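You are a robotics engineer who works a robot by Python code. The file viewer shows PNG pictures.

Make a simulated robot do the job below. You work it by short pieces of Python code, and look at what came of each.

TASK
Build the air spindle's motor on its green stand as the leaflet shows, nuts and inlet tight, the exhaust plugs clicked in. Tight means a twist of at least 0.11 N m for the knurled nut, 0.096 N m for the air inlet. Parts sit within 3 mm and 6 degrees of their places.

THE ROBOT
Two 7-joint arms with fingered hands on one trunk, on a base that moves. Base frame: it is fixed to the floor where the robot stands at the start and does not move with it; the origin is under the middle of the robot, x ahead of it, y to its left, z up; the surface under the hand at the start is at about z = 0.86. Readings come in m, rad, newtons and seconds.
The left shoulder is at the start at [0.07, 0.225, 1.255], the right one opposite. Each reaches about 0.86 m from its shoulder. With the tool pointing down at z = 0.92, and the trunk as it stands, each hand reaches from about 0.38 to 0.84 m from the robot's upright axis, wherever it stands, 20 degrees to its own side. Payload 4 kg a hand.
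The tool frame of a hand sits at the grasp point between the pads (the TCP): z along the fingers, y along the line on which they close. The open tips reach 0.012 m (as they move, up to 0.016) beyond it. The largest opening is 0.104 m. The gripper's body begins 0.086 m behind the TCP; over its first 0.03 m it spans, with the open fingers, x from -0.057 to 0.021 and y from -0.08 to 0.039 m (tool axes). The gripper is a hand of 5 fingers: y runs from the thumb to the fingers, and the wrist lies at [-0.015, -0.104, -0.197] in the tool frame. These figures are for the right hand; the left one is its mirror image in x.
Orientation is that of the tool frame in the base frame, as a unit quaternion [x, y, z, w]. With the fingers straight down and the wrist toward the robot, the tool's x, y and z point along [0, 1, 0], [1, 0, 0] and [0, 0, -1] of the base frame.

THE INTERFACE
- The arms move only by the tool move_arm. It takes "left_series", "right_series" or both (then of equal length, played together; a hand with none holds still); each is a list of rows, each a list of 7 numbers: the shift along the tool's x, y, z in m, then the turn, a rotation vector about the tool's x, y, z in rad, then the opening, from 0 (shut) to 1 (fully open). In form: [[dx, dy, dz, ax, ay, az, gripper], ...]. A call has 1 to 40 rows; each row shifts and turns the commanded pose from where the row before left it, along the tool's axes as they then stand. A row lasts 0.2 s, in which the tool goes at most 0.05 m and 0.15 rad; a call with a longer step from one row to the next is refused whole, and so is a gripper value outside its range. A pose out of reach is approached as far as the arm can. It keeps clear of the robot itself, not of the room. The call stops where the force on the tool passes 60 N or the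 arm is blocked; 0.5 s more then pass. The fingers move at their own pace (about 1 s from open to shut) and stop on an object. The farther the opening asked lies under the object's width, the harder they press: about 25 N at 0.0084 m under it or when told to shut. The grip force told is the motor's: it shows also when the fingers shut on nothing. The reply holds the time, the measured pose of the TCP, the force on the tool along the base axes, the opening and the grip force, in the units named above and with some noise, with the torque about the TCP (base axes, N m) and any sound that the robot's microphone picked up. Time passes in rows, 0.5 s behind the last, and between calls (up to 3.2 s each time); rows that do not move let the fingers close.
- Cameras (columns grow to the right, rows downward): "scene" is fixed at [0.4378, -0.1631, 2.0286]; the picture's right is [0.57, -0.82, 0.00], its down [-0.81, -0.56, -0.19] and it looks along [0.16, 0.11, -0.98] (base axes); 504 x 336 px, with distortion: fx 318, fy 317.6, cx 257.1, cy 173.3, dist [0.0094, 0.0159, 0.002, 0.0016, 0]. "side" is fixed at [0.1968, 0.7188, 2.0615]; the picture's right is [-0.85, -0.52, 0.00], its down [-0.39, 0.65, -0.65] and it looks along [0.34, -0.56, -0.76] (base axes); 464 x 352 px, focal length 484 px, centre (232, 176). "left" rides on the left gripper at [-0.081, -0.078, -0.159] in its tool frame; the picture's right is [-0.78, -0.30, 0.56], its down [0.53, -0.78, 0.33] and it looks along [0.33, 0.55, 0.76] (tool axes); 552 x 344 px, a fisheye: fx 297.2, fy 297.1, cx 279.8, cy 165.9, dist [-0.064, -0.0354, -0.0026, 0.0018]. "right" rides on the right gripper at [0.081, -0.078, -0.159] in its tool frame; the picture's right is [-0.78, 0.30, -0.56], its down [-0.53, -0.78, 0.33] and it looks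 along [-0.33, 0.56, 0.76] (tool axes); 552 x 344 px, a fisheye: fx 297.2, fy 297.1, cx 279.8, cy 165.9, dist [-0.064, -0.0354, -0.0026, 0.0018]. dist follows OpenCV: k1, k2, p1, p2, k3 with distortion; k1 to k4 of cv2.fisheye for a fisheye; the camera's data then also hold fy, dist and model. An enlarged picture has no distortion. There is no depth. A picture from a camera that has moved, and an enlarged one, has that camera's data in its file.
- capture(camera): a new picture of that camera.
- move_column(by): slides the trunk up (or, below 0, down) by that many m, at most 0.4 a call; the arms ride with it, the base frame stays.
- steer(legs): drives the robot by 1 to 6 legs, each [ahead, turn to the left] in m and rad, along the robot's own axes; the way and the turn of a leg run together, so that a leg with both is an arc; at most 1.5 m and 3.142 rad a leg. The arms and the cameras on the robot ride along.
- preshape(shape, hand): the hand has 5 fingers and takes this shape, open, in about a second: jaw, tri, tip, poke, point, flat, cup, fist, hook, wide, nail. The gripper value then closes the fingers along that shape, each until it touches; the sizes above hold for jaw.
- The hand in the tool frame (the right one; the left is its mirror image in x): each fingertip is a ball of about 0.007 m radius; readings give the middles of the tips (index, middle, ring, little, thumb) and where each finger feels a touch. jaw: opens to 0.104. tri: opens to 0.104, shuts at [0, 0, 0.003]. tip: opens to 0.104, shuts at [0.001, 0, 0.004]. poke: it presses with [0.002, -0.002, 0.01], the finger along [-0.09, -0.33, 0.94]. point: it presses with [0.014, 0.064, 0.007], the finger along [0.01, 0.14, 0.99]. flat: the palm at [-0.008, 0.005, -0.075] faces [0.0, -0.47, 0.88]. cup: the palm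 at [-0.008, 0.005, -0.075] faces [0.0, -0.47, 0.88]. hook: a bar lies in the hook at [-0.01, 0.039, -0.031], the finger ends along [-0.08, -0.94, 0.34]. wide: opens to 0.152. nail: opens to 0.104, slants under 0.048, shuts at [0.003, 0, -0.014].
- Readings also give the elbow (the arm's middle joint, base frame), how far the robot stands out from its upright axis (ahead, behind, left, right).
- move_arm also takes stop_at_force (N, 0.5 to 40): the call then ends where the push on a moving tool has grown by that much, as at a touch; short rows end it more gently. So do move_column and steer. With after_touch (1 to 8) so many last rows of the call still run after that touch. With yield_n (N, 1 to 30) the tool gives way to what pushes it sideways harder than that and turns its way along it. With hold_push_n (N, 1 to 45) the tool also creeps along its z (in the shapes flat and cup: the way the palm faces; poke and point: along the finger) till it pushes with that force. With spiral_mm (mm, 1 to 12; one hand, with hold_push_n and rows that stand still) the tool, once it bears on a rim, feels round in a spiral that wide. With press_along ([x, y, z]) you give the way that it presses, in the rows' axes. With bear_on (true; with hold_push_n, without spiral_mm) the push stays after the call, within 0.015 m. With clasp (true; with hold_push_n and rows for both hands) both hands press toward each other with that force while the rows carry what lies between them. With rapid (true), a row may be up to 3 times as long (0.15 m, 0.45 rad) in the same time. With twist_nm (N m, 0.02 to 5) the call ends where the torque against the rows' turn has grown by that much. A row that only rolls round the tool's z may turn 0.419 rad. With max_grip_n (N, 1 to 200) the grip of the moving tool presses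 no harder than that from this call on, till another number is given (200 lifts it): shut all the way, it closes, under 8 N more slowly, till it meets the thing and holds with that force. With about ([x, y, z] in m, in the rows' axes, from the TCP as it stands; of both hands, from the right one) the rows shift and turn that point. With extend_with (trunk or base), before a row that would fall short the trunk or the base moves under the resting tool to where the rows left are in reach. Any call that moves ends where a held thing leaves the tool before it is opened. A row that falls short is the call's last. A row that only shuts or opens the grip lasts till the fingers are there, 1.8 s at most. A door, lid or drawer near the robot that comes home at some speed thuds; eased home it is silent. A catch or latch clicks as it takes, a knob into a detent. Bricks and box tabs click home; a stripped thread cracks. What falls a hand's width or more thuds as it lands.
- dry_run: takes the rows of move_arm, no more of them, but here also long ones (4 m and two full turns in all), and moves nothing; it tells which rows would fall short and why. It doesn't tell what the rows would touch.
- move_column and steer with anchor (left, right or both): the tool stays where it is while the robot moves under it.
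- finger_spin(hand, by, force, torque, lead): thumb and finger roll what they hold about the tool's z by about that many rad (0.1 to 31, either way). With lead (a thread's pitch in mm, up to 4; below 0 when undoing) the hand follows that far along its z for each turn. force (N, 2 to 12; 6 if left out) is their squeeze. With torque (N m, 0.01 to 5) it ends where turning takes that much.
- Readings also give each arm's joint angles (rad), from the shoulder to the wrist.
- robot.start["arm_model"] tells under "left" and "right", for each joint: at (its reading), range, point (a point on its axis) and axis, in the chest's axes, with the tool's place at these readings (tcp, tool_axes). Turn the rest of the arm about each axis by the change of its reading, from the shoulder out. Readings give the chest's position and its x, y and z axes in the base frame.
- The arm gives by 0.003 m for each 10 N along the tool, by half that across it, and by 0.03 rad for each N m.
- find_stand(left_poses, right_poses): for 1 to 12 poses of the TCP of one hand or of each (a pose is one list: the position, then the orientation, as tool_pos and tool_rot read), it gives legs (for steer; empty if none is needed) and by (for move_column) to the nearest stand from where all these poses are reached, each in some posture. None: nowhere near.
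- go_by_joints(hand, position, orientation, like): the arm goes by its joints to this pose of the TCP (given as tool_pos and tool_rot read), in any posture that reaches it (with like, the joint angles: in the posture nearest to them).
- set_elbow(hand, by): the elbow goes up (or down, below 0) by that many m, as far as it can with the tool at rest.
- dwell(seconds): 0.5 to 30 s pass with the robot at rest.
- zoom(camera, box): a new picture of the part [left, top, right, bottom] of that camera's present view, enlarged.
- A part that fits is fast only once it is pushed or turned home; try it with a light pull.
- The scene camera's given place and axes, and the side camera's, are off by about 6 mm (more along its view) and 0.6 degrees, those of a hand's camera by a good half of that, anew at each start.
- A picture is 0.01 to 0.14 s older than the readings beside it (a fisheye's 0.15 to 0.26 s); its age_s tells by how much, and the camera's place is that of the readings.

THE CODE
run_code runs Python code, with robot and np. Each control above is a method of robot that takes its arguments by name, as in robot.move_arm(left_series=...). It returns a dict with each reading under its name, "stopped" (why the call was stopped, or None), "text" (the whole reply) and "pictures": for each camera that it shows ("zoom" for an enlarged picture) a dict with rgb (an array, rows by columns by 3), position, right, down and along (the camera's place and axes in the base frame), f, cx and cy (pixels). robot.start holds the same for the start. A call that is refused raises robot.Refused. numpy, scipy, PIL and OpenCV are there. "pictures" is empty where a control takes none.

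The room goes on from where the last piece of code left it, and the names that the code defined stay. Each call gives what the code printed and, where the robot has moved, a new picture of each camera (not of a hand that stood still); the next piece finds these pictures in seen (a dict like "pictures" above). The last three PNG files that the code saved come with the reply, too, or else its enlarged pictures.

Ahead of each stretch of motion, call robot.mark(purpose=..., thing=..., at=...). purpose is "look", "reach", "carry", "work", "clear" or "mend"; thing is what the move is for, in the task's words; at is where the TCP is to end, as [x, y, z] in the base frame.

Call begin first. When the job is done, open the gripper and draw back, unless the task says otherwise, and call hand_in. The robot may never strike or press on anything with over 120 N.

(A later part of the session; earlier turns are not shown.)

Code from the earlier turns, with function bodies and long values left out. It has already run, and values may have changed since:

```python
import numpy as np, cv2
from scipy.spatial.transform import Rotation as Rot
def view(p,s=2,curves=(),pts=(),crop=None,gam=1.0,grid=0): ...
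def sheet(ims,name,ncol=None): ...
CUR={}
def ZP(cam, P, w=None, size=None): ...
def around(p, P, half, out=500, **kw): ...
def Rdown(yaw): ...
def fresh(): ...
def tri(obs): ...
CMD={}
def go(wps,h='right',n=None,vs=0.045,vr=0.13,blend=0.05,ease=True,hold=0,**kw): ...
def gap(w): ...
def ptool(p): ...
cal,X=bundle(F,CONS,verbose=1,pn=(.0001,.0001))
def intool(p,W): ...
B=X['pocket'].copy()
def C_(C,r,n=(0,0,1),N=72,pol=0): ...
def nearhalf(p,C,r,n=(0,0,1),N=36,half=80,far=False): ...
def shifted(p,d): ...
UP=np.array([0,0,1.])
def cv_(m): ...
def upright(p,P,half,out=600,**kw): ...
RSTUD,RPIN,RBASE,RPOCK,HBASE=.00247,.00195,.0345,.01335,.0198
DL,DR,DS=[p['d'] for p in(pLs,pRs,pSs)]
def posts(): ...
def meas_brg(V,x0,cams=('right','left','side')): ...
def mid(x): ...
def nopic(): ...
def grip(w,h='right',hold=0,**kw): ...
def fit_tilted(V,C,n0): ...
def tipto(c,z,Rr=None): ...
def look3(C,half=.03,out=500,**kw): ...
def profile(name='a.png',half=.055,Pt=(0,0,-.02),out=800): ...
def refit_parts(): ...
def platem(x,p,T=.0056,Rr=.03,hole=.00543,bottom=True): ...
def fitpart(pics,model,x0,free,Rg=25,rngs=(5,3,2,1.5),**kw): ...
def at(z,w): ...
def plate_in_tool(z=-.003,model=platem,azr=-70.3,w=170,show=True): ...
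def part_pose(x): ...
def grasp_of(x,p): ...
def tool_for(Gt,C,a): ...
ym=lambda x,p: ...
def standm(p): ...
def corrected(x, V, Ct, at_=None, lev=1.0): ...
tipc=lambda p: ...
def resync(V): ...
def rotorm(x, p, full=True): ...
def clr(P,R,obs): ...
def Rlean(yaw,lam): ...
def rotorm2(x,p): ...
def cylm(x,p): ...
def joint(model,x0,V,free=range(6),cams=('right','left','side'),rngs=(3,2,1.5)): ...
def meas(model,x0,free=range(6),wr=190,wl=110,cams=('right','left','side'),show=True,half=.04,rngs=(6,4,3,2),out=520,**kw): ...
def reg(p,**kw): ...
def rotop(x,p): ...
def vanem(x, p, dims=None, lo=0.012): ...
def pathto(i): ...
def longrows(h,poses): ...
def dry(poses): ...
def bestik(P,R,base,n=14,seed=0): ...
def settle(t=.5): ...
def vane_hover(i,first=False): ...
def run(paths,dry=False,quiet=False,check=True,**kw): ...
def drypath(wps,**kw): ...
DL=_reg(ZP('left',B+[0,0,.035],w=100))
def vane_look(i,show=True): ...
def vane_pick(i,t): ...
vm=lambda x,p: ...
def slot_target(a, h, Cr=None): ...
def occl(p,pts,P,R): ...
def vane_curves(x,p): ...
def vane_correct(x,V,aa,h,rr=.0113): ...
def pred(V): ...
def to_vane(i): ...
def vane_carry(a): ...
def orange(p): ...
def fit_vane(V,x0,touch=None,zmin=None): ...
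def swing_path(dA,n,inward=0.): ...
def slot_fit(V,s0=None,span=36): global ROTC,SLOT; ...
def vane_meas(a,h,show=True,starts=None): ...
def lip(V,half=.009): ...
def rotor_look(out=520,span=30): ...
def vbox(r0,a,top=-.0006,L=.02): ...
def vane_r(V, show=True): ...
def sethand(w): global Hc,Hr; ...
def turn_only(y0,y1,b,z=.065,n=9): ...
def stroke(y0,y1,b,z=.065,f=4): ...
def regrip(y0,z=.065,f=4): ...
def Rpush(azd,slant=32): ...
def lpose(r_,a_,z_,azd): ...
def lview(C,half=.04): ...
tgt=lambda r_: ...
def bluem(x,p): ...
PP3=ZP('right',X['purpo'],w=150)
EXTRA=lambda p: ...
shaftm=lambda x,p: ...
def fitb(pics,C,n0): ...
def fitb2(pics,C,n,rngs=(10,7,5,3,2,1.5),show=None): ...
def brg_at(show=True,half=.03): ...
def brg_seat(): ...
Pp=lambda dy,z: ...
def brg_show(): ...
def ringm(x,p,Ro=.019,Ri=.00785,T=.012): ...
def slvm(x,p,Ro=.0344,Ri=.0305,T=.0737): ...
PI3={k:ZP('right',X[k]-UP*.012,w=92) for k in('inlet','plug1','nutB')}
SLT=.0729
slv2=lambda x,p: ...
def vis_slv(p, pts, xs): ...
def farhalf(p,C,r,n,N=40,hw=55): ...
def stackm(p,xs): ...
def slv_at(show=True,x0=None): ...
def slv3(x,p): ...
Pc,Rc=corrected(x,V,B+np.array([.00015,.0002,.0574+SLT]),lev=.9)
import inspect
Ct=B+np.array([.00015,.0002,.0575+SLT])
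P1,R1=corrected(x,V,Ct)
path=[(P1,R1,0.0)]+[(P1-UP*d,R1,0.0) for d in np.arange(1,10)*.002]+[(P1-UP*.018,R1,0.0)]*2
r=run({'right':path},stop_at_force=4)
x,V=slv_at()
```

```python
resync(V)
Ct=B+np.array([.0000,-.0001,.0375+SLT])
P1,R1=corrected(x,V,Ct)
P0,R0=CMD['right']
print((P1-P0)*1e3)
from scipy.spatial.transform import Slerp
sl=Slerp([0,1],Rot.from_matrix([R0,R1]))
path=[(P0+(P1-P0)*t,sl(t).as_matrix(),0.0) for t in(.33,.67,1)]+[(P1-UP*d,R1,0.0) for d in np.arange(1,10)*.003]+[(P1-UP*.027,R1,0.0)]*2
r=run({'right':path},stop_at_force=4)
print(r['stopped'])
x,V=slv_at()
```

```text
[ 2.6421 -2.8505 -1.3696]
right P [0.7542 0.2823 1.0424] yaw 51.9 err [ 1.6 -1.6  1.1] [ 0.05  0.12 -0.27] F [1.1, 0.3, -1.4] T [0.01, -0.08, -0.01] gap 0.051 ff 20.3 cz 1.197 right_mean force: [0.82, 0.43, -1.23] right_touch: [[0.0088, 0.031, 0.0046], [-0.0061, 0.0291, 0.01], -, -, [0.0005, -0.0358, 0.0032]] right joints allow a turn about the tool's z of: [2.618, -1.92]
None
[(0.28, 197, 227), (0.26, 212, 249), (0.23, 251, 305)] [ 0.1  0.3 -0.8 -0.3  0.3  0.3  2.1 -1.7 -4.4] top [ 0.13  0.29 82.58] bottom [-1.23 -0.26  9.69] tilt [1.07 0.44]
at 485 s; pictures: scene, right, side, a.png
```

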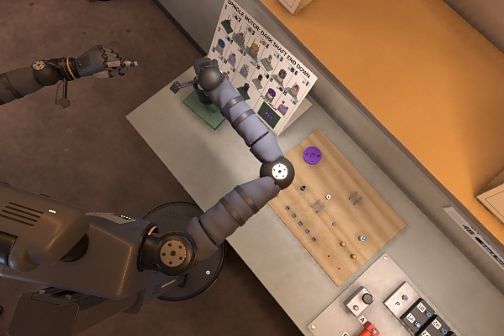

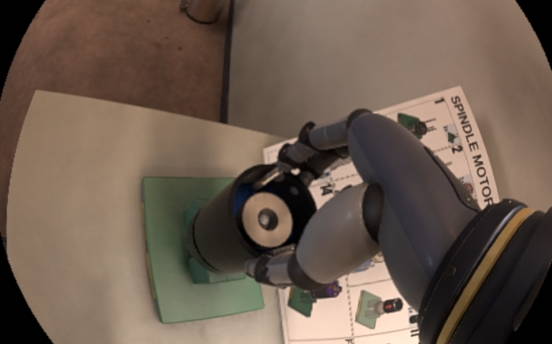

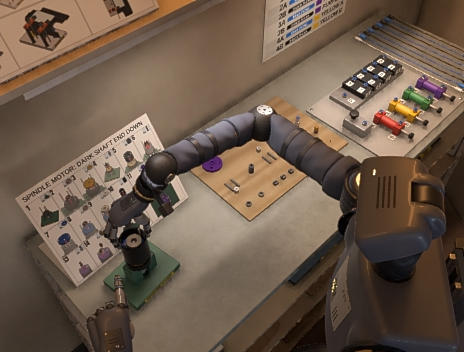

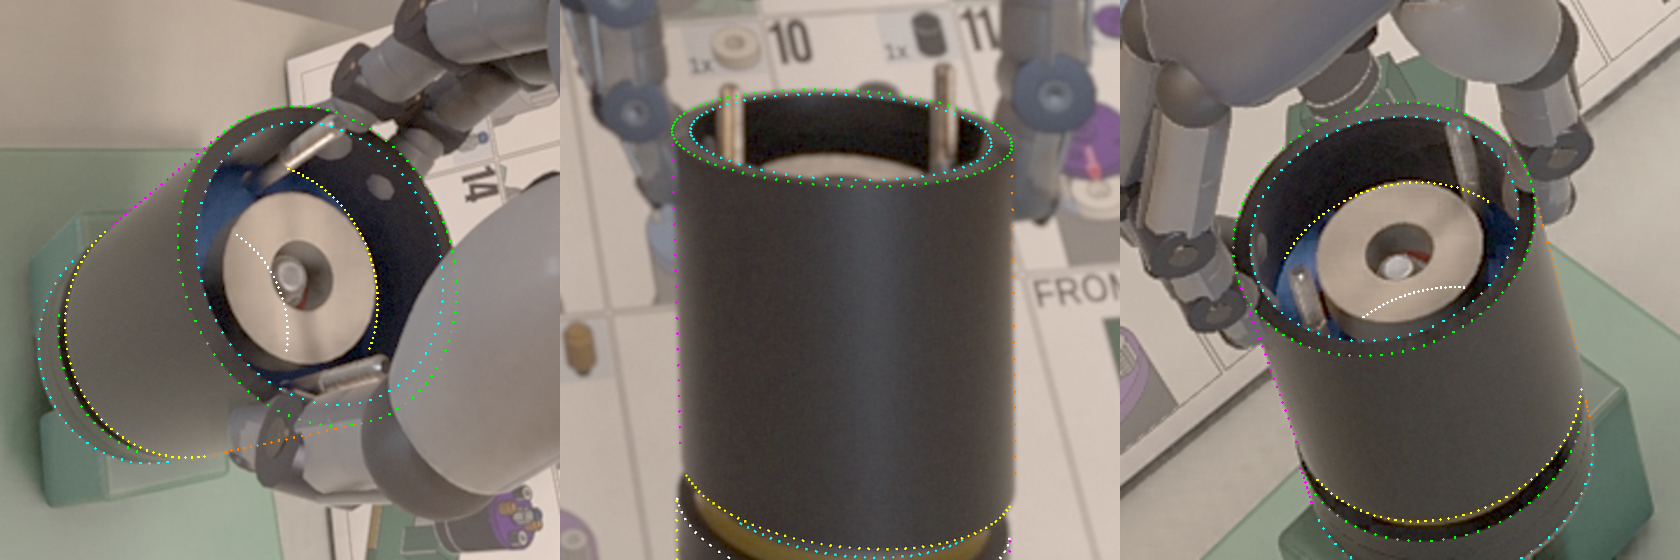

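```python
P0,R0=CMD['right']
path=[(P0-UP*d,R0,0.0) for d in np.arange(1,10)*.0015]+[(P0-UP*.0135,R0,0.0)]*2
r=run({'right':path},stop_at_force=4)
print(r['stopped'])
x,V=slv_at()
```

```text
right P [0.7547 0.2829 1.0383] yaw 51.9 err [0. 0. 0.] [ 0.05  0.12 -0.27] F [1.1, 0.5, 0.5] T [0.01, -0.07, -0.03] gap 0.0505 ff 20.0 cz 1.197 right_touch: [[0.0097, 0.0304, 0.0042], [-0.0064, 0.0293, 0.0093], -, -, [-0.0002, -0.0373, 0.0033]] right joints allow a turn about the tool's z of: [2.618, -1.745] stopped in row 5 (right hand): the force on the tool changed by as much as was asked; the commanded pose now lies on the row's line, as far along as the tool got
stopped in row 5 (right hand): the force on the tool changed by as much as was asked; the commanded pose now lies on the row's line, as far along as the tool got
[(0.23, 191, 214), (0.27, 200, 241), (0.19, 270, 310)] [ 0.1  0.1 -0.5 -0.   0.3  0.1  1.2 -0.9 -2.4] top [-0.03  0.62 78.86] bottom [-0.92 -0.3   5.97] tilt [0.7  0.73]
at 486 s; pictures: scene, right, side, a.png
```

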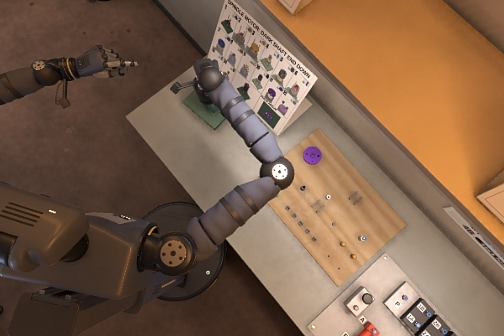

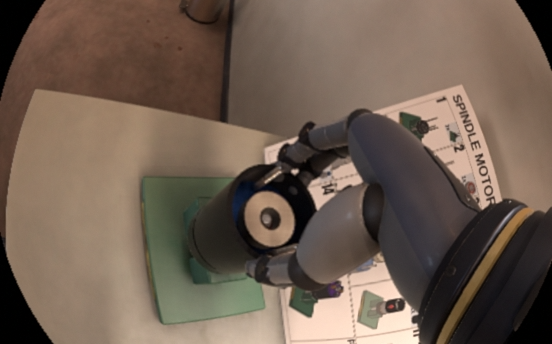

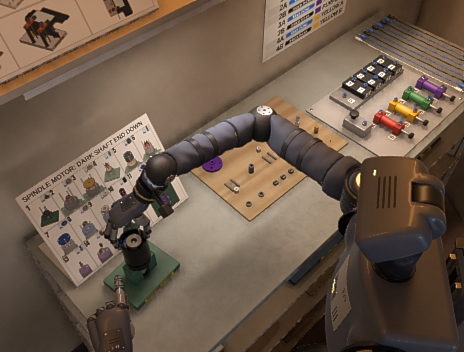

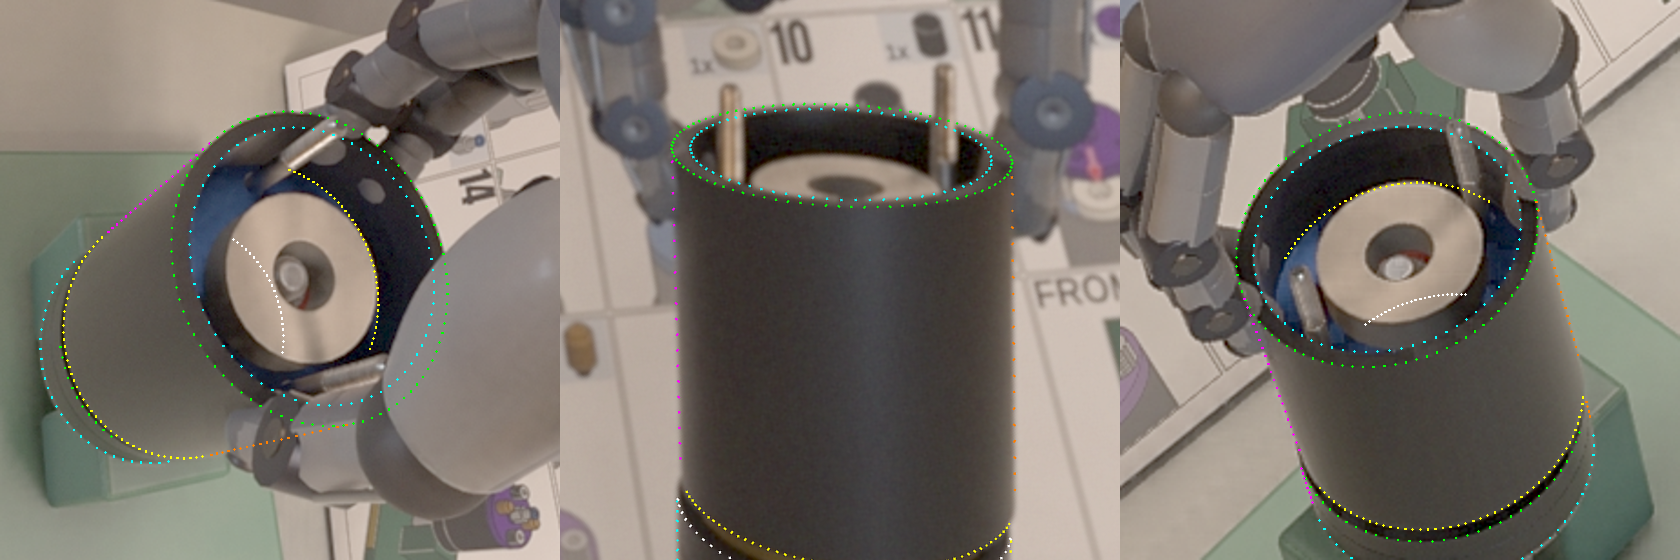

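```python
resync(V)
Ct=B+np.array([.0000,.0000,.0065+SLT])
P1,R1=corrected(x,V,Ct,lev=1.3)
P0,R0=CMD['right']
print((P1-P0)*1e3)
sl=Slerp([0,1],Rot.from_matrix([R0,R1]))
path=[(P0+(P1-P0)*t,sl(t).as_matrix(),0.0) for t in(.5,1)]+[(P1-UP*d,R1,0.0) for d in np.arange(1,10)*.001]+[(P1-UP*.009,R1,0.0)]*2
r=run({'right':path},stop_at_force=6)
print(r['stopped'])
x,V=slv_at()
```

```text
[ 0.1296 -0.5172  0.6168]
right P [0.7556 0.2825 1.0332] yaw 52.0 err [0. 0. 0.] [ 0.09 -0.13 -0.07] F [0.4, -0.4, 2.1] T [0.02, -0.01, 0.02] gap 0.0493 ff 20.9 cz 1.1969 right_touch: [[0.0098, 0.0298, 0.0038], [-0.0047, 0.0287, 0.0099], -, -, [0.0002, -0.0367, 0.0024]] right joints allow a turn about the tool's z of: [2.793, -1.92] stopped in row 12 (right hand): the force on the tool changed by as much as was asked; the commanded pose now lies on the row's line, as far along as the tool got
stopped in row 12 (right hand): the force on the tool changed by as much as was asked; the commanded pose now lies on the row's line, as far along as the tool got
[(0.51, 71, 109), (0.31, 123, 166), (0.29, 119, 158)] [-0.3  0.   0.7 -0.1  0.1  0.1 -0.9  0.6  1.7] top [ 2.9  -2.88 76.41] bottom [-2.66  1.74  3.87] tilt [ 4.39 -3.65]
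at 489 s; pictures: scene, right, side, a.png
```

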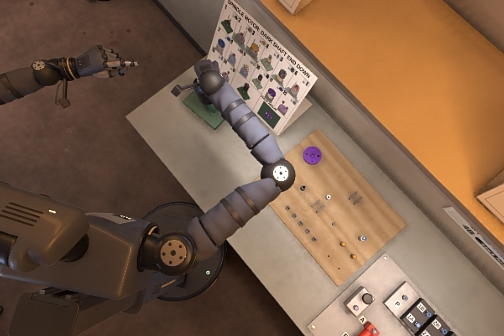

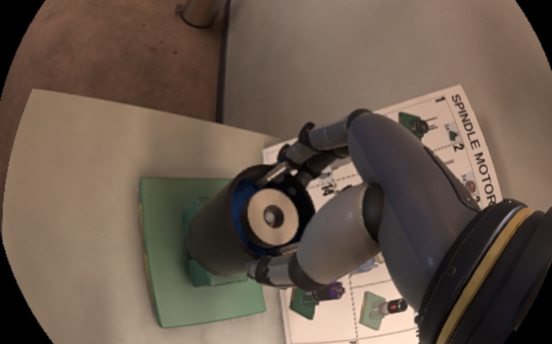

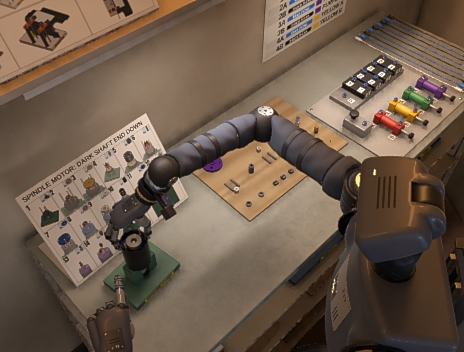

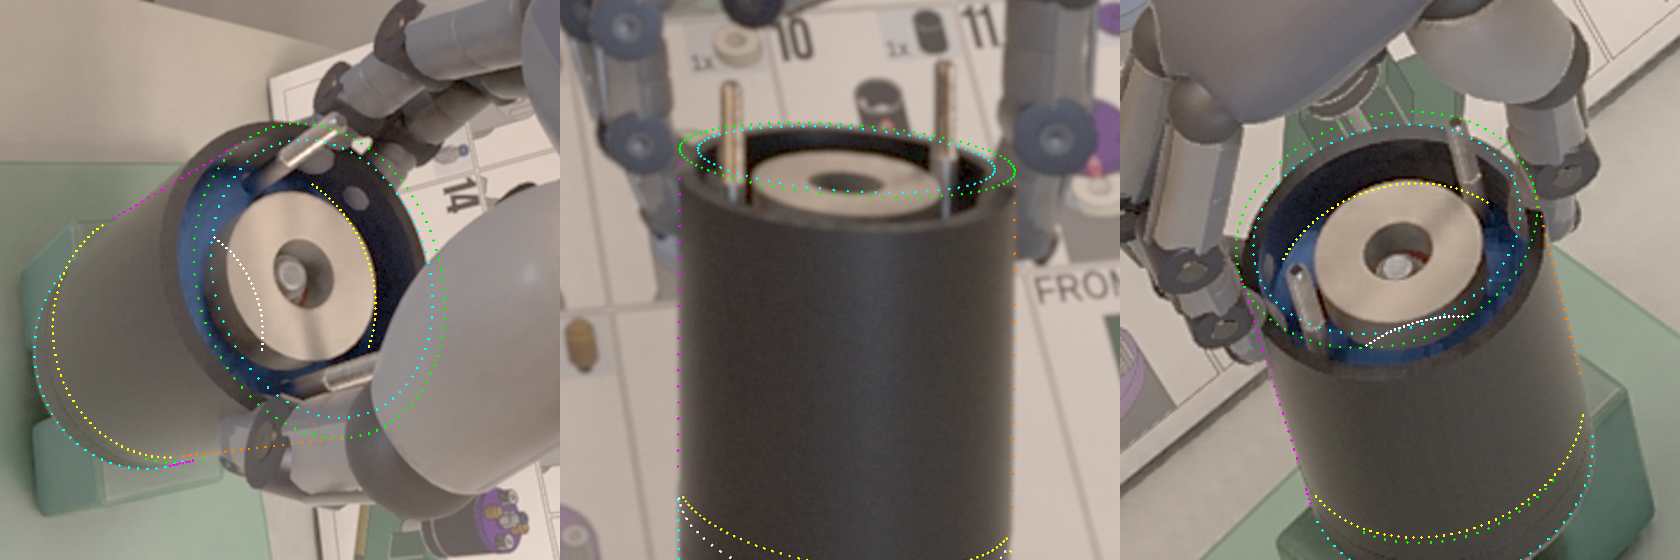

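```python
x,V=slv_at(x0=np.r_[B+UP*SLT,np.radians(52),0,0])
```

```text
[(0.26, 126, 154), (0.27, 164, 191), (0.23, 200, 223)] [-0.6  0.   1.8 -0.6  0.3  0.3 -0.2 -0.2  0.1] top [-1.43  0.43 74.59] bottom [-1.36  0.54  1.69] tilt [-0.05 -0.08]
at 489 s; pictures: a.png
```

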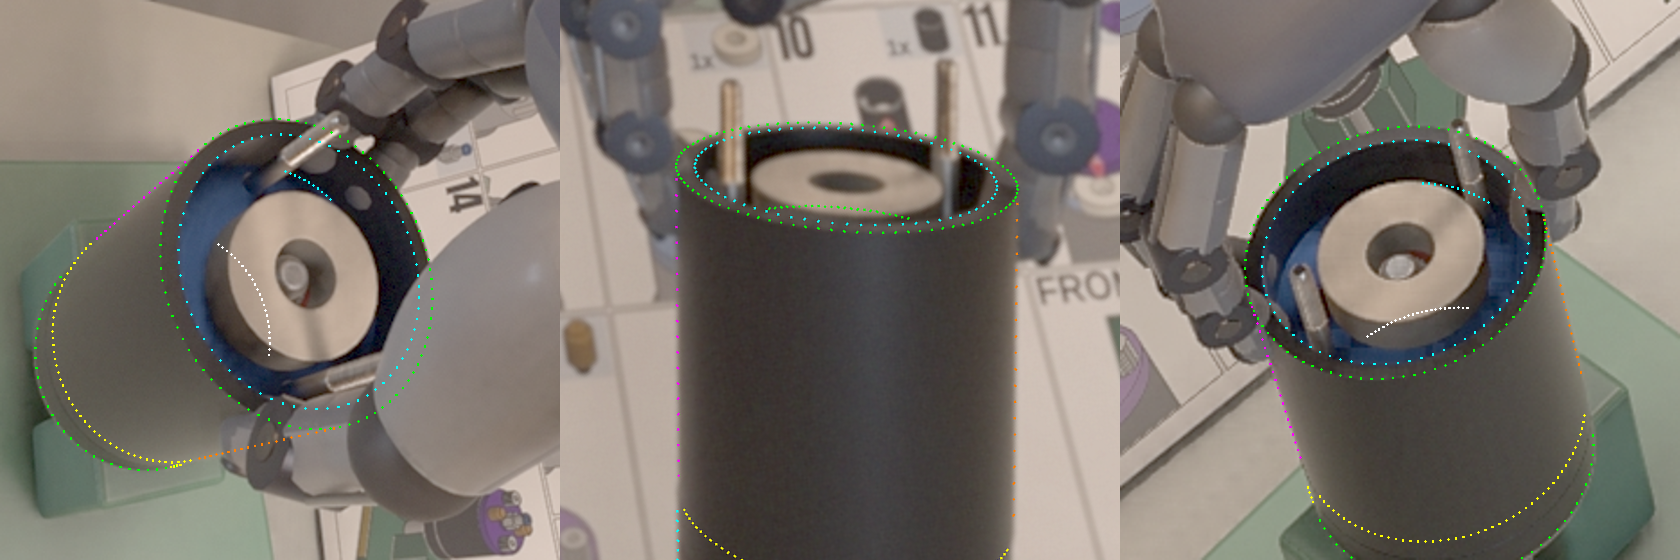

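```python
fresh()
pl=shifted(ZP('left',B+UP*.0,w=110),DL); ps=shifted(ZP('side',B,w=70),DS); pr=ZP('right',B,w=130)
cur=lambda p:cv_([nearhalf(p,B,RBASE),nearhalf(p,B-UP*HBASE,RBASE)])
sheet([upright(pl,B,.045,560,gam=.4),around(ps,B,.05,560,gam=.4),around(pr,B,.05,560,gam=.4)],'a.png')
sheet([upright(pl,B,.045,560,gam=.4,curves=cur(pl)),around(ps,B,.05,560,gam=.4,curves=cur(ps)),around(pr,B,.05,560,gam=.4,curves=cur(pr))],'b.png')
print(RBASE,HBASE)
```

```text
0.0345 0.0198
at 489 s; pictures: a.png, b.png
```

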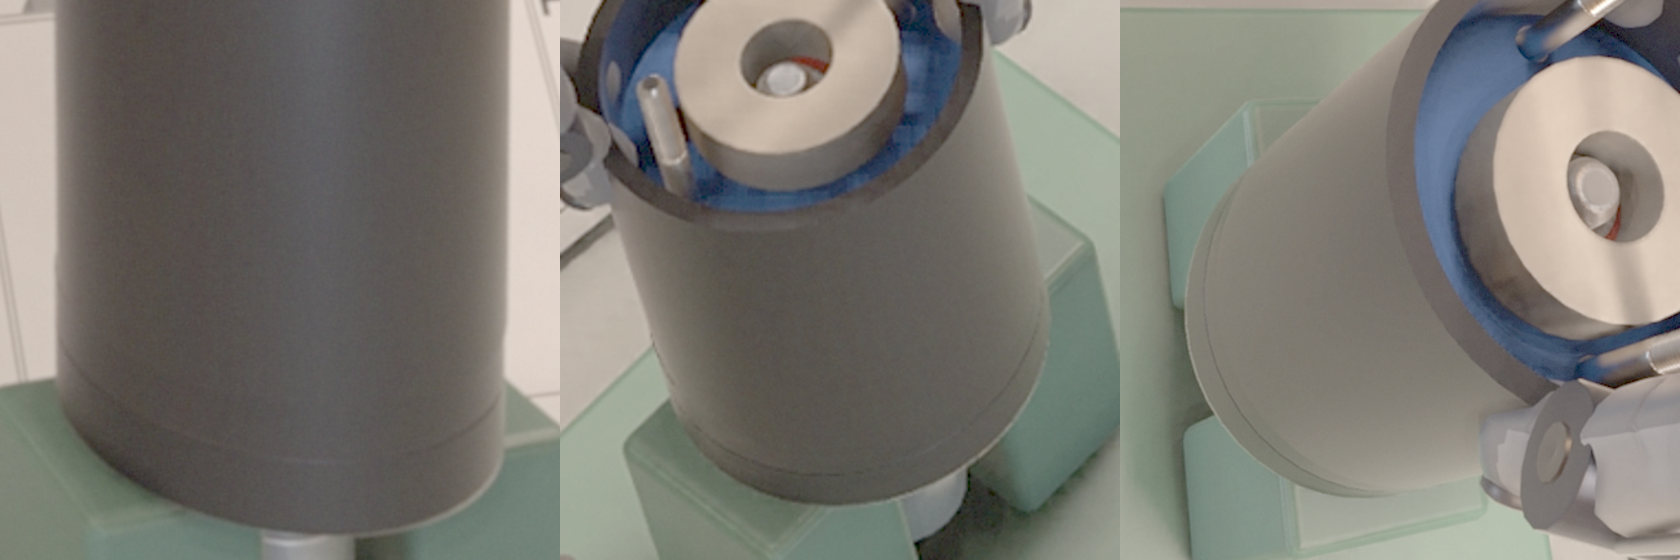

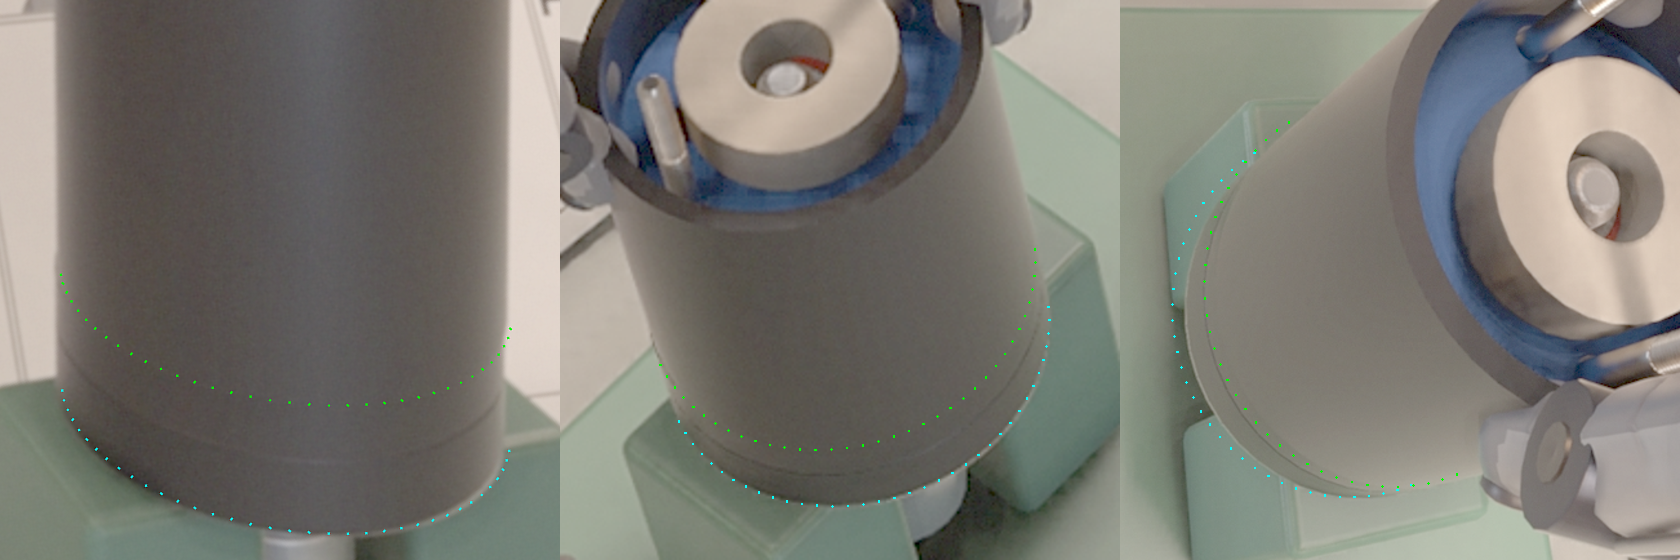

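```python
print(type(PP3), type(PI3), PI3.keys() if hasattr(PI3,'keys') else None)
print({k:np.round(v,4) for k,v in X.items()})
ims=[view(PP3,1.0,gam=.7)] if isinstance(PP3,dict) and 'rgb' in PP3 else [view(p,1.0,gam=.7) for p in (PP3.values() if isinstance(PP3,dict) else PP3)]
sheet(ims,'a.png')
sheet([view(PI3[k],1.0,gam=.7) for k in PI3],'b.png')
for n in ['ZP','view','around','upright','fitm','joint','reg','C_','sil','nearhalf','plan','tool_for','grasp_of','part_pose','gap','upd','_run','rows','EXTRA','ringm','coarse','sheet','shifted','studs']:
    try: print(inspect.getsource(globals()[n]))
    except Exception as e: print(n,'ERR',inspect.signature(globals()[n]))
```

```text
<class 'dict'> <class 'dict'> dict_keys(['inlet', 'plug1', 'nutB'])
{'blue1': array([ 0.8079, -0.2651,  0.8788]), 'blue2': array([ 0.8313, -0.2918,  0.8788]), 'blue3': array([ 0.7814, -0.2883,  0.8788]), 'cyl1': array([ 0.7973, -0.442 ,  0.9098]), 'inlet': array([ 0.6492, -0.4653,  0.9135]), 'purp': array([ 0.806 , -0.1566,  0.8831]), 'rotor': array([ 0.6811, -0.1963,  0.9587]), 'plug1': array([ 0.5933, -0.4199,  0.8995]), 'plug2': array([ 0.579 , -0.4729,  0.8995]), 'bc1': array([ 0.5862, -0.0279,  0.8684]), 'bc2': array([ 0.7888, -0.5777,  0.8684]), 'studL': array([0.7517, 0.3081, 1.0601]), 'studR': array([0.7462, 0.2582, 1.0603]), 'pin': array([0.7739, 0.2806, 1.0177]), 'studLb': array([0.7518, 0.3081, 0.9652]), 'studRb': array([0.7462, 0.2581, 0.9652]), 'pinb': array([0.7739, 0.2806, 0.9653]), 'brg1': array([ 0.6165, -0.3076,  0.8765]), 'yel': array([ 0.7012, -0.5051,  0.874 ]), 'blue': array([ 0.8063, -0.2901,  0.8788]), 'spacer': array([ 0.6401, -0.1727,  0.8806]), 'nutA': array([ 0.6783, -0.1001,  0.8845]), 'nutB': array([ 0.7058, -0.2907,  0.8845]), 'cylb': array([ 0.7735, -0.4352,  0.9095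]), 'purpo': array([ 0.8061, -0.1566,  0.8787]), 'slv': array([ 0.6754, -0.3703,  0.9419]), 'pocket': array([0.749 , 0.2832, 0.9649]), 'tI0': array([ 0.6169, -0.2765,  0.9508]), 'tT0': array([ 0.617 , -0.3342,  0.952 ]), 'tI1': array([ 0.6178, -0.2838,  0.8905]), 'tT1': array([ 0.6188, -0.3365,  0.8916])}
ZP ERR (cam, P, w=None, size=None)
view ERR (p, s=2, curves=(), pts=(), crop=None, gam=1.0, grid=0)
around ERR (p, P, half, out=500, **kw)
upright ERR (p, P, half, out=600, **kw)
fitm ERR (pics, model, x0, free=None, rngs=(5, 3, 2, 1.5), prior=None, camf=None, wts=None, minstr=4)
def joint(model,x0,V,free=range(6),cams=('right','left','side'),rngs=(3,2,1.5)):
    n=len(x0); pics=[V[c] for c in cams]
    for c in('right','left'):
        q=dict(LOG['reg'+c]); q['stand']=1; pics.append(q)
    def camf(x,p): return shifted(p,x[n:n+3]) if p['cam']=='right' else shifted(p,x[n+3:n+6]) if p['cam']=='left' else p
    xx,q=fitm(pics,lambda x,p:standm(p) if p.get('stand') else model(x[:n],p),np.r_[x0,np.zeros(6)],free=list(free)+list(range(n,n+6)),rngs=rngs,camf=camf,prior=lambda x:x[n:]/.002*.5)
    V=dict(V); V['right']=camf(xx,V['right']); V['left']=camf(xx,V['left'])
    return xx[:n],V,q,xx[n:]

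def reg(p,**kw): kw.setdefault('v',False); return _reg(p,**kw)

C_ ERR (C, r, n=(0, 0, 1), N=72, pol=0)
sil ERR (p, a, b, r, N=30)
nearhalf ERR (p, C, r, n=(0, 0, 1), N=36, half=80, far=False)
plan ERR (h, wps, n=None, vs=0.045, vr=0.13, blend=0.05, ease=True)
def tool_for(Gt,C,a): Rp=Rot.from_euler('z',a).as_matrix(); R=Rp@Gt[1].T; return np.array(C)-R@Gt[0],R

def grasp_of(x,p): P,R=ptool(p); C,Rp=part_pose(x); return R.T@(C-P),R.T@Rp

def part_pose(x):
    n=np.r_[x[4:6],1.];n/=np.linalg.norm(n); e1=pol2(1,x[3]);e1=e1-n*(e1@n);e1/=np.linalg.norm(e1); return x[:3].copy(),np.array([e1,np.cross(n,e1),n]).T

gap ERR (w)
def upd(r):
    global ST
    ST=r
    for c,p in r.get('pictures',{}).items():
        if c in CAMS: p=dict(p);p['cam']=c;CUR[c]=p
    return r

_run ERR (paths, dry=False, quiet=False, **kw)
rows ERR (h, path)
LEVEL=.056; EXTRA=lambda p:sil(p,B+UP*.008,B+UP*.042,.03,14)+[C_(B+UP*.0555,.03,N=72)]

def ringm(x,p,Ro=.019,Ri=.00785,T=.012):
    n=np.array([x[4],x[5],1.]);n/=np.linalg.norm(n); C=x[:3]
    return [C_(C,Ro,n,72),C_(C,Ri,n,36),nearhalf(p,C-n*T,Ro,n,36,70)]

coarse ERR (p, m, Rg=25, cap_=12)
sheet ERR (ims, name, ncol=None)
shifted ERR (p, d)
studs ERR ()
at 489 s; pictures: a.png, b.png
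```

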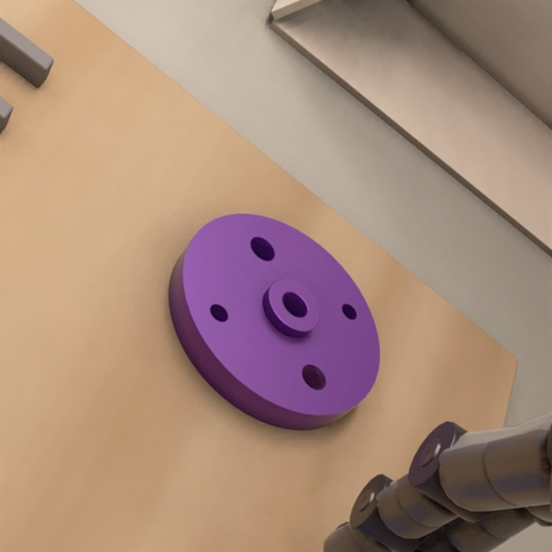

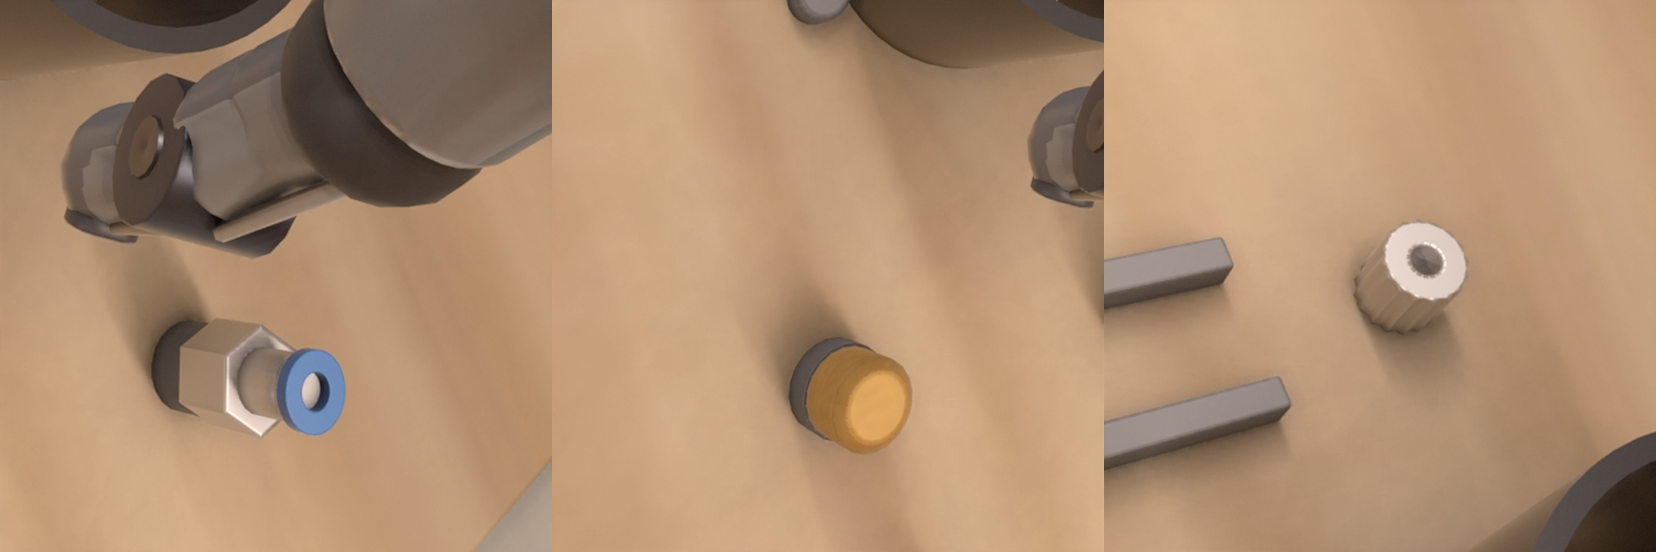

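```python
def purpm(x,p,T=.010,bottom=True):
    C,Rp=part_pose(x); e1,e2,n=Rp.T
    o=[C_(C,.03445,n,96),C_(C+.025*e2,.0028,n,24),C_(C-.025*e2,.0028,n,24),C_(C+.022*e1,.0042,n,28),C_(C-.022*e1,.0042,n,28),C_(C+n*.0039,.0042,n,28),C_(C+n*.0039,.0087,n,36)]
    if bottom: o.append(nearhalf(p,C-n*T,.03445,n,48,70))
    return o
xp,q=fitpart([PP3],purpm,np.r_[X['purpo'],np.radians(-61.6),0,0],(0,1,2,3))
print(xp[:3],np.degrees(xp[3]),q)
sc=CUR['scene']; sd=shifted(CUR['side'],DS)
for a,b in [((317,78),(160,112)),((228,0),(15,205)),((275,135),(190,200))]:
    print(tri([(sc,*a),(sd,*b)]))
sheet([view(PP3,1.6,curves=cv_(purpm(xp,PP3)),gam=.7),view(sc,1.6)],'a.png')
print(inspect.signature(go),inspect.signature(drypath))
print(gap(.084),gap(.104))
```

```text
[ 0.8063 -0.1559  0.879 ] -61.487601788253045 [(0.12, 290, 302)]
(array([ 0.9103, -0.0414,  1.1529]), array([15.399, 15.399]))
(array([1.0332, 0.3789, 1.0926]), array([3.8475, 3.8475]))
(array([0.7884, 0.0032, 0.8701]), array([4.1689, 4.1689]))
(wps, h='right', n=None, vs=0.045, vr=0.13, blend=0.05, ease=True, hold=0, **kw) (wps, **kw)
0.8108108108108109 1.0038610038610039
at 489 s; pictures: a.png
```

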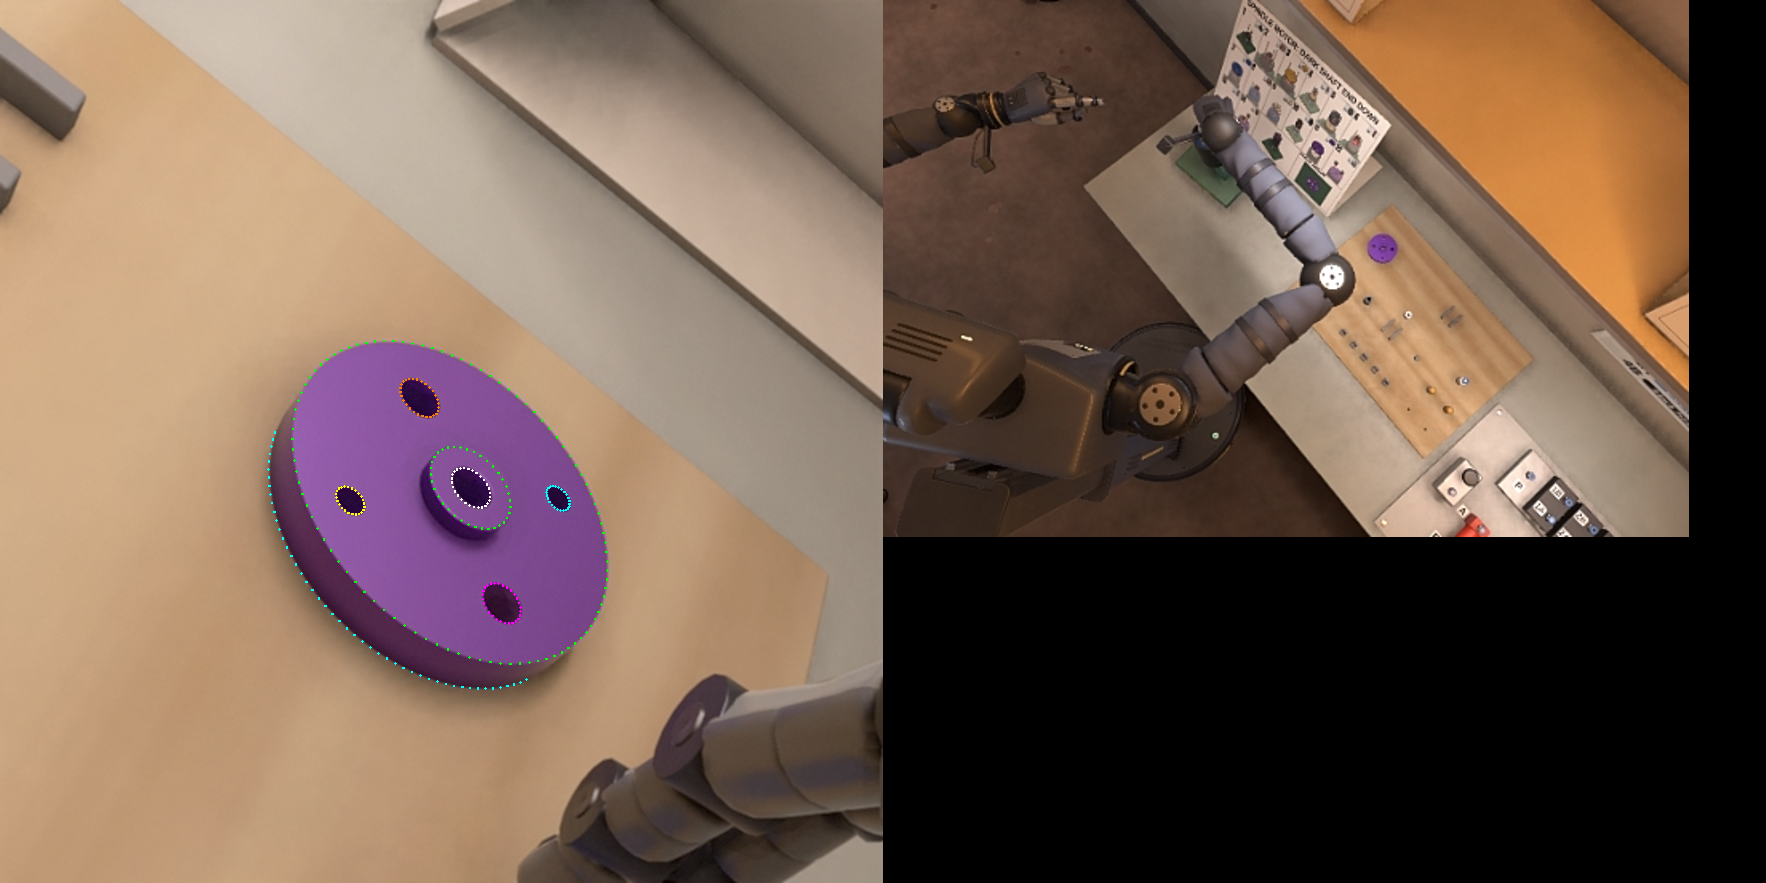

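```python
robot.mark(purpose='clear',thing='black sleeve',at=[0.752,0.283,1.10])
fresh(); P0,R0=ptool(CUR['right']); CMD['right']=(P0,R0)
g=gap(.086)
r=run({'right':[(P0,R0,g)]*2})
YP=-3.5
Cp=xp[:3].copy(); Rk=Rdown(YP)
Ph=Cp-Rk@np.array([0,-.002,0])+UP*.026
robot.mark(purpose='reach',thing='purple cap',at=list(np.round(Ph-UP*.025,4)))
wps=[(P0+UP*.035,R0,g),(P0+UP*.075,R0,g),(np.array([.745,.18,1.11]),Rdown(42),g),(np.array([.75,-.05,1.06]),Rdown(12),g),(np.array([.795,-.15,.98]),Rk,g),(Ph+UP*.02,Rk,g),(Ph,Rk,g)]
r=go(wps,hold=3,blend=.03)
fresh(); pp=ZP('right',Cp,w=170)
xp1,q=fitpart([pp],purpm,xp,(0,1,2,3)); print(xp1[:3],np.degrees(xp1[3]),q,'in tool',intool(pp,xp1[:3])*1e3)
sheet([view(pp,1.3,curves=cv_(purpm(xp1,pp)),gam=.7)],'a.png')
```

```text
right P [0.7555 0.2826 1.0329] yaw 52.0 err [-1.   0.1  0. ] [0.01 0.19 0.04] F [0.0, 0.5, 1.0] T [0.0, 0.02, -0.01] gap 0.0879 ff 0.0 cz 1.197 right_mean force: [0.48, -0.1, 0.54] right joints allow a turn about the tool's z of: [2.793, -1.92]
right P [ 0.8065 -0.1547  0.9053] yaw -3.5 err [-1.8  1.3  0.3] [-0.24  0.09  0.01] F [-0.3, 0.4, 0.2] T [-0.06, 0.02, 0.0] gap 0.0875 ff 0.1 cz 1.1965 right_mean force: [-0.1, 0.37, -0.05] right joints allow a turn about the tool's z of: [2.967, -2.269]
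[ 0.8064 -0.1568  0.8794] -61.585969055846405 [(0.22, 273, 293)] in tool [-1.5114 -0.6752 25.4684]
at 494 s; pictures: scene, right, side, a.png
```

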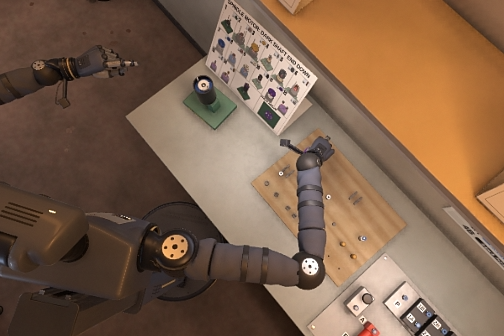

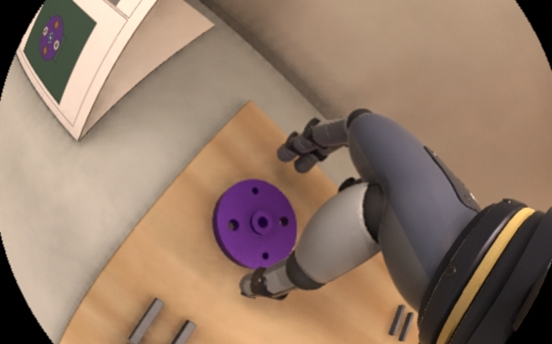

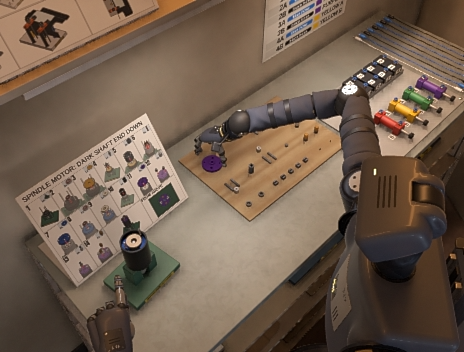

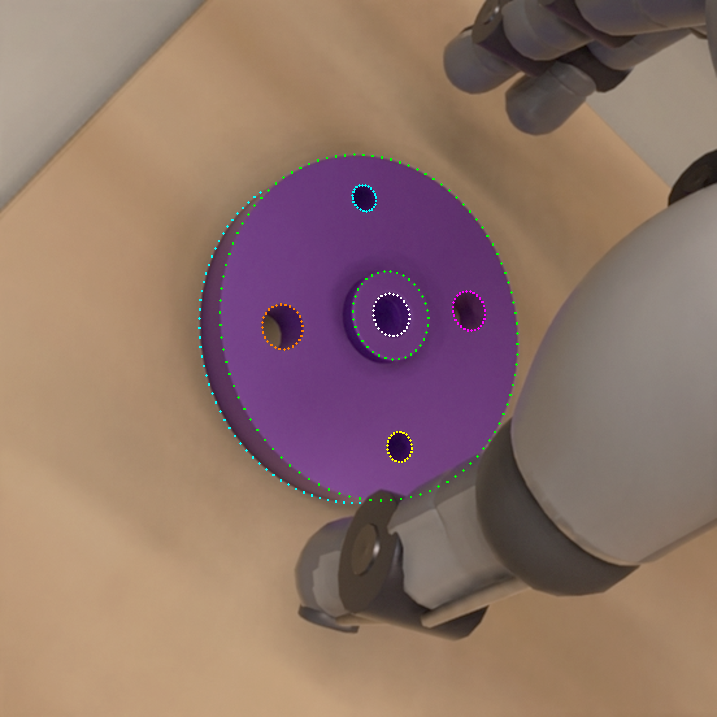

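```python
P0,R0=CMD['right']
d=R0@np.array([-.0005,.0008,0])
path=[(P0+d-UP*z,R0,g) for z in(.006,.012,.017,.020,.022,.0235,.025,.0265,.028)]
r=run({'right':path},stop_at_force=3)
print(r['stopped'])
fresh(); pp=ZP('right',Cp,w=170)
xp2,q=fitpart([pp],purpm,xp1,(0,1,2,3)); print(xp2[:3],np.degrees(xp2[3]),q,'in tool',intool(pp,xp2[:3])*1e3)
sheet([view(pp,1.3,curves=cv_(purpm(xp2,pp)),gam=.7),around(ZP('side',Cp),Cp,.06,700,gam=.6)],'a.png')
print(r['text'])
```

```text
right P [ 0.8075 -0.1557  0.8806] yaw -3.4 err [0. 0. 0.] [-0.08  0.08  0.1 ] F [-0.6, -0.2, 0.2] T [-0.01, -0.03, 0.05] gap 0.0872 ff 0.0 cz 1.1964 right_touch: [-, [-0.011, 0.0517, 0.012], -, -, -] right joints allow a turn about the tool's z of: [2.967, -0.349] stopped in row 9 (right hand): the force on the tool changed by as much as was asked; the commanded pose now lies on the row's line, as far along as the tool got
stopped in row 9 (right hand): the force on the tool changed by as much as was asked; the commanded pose now lies on the row's line, as far along as the tool got
[ 0.807  -0.1557  0.8792] -61.536388406499334 [(0.24, 237, 272)] in tool [-0.9912 -1.1139  1.1661]
time_s: 496.9
left_tool_pos: [0.6252, 0.4675, 1.1225]
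left_tool_rot: [0.837, 0.378, 0.198, 0.343]
left_force: [0.1, 0.6, -0.6]
left_torque: [0.01, -0.02, 0.02]
left_finger_gap: 0.0961
left_finger_force: 0.0
left_shape: point
left_fingertips: [[-0.0141, 0.0623, 0.0001], [0.0097, -0.0074, -0.0572], [0.0251, -0.009, -0.0629], [0.0368, -0.0103, -0.0674], [-0.0178, 0.0312, -0.0276]]
left_joint angles: [1.747, 0.995, -1.843, 1.827, 0.155, 0.284, 1.368]
left_elbow: [0.177, 0.7163, 1.226]
right_tool_pos: [0.8075, -0.1557, 0.8806]
right_tool_rot: [0.728, 0.686, -0.001, 0.0]
right_force: [-0.6, -0.2, 0.2]
right_torque: [-0.01, -0.03, 0.05]
right_finger_gap: 0.0872
right_finger_force: 0.0
right_shape: tri
right_fingertips: [[0.0091, 0.0496, 0.0043], [-0.0093, 0.0496, 0.0048], [-0.0242, -0.0066, -0.0557], [-0.036, -0.0082, -0.0618], [0.0002, -0.0514, 0.0032]]
right_touch: [-, [-0.011, 0.0517, 0.012], -, -, -]
right_joint angles: [1.185, 1.534, -1.543, 1.693, 0.955, -0.757, 0.962]
right_elbow: [0.4483, -0.3054, 1.185]
right joints allow a turn about the tool's z of: [2.967, -0.349]
trunk travel left (down, up): [-0.693, 0.247]
robot x, y, heading: [0.1331, 0.1612, 0.412]
stands out: [0.613, 0.27, 0.565, 0.625]
chest position: [0.1329, 0.1604, 1.1964]
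chest axes: [[0.9153, 0.4028, -0.0001], [-0.4028, 0.9153, -0.0002], [0.0, 0.0002, 1.0]]
stopped in row 9 (right hand): the force on the tool changed by as much as was asked; the commanded pose now lies on the row's line, as far along as the tool got
at 497 s; pictures: scene, right, side, a.png
```

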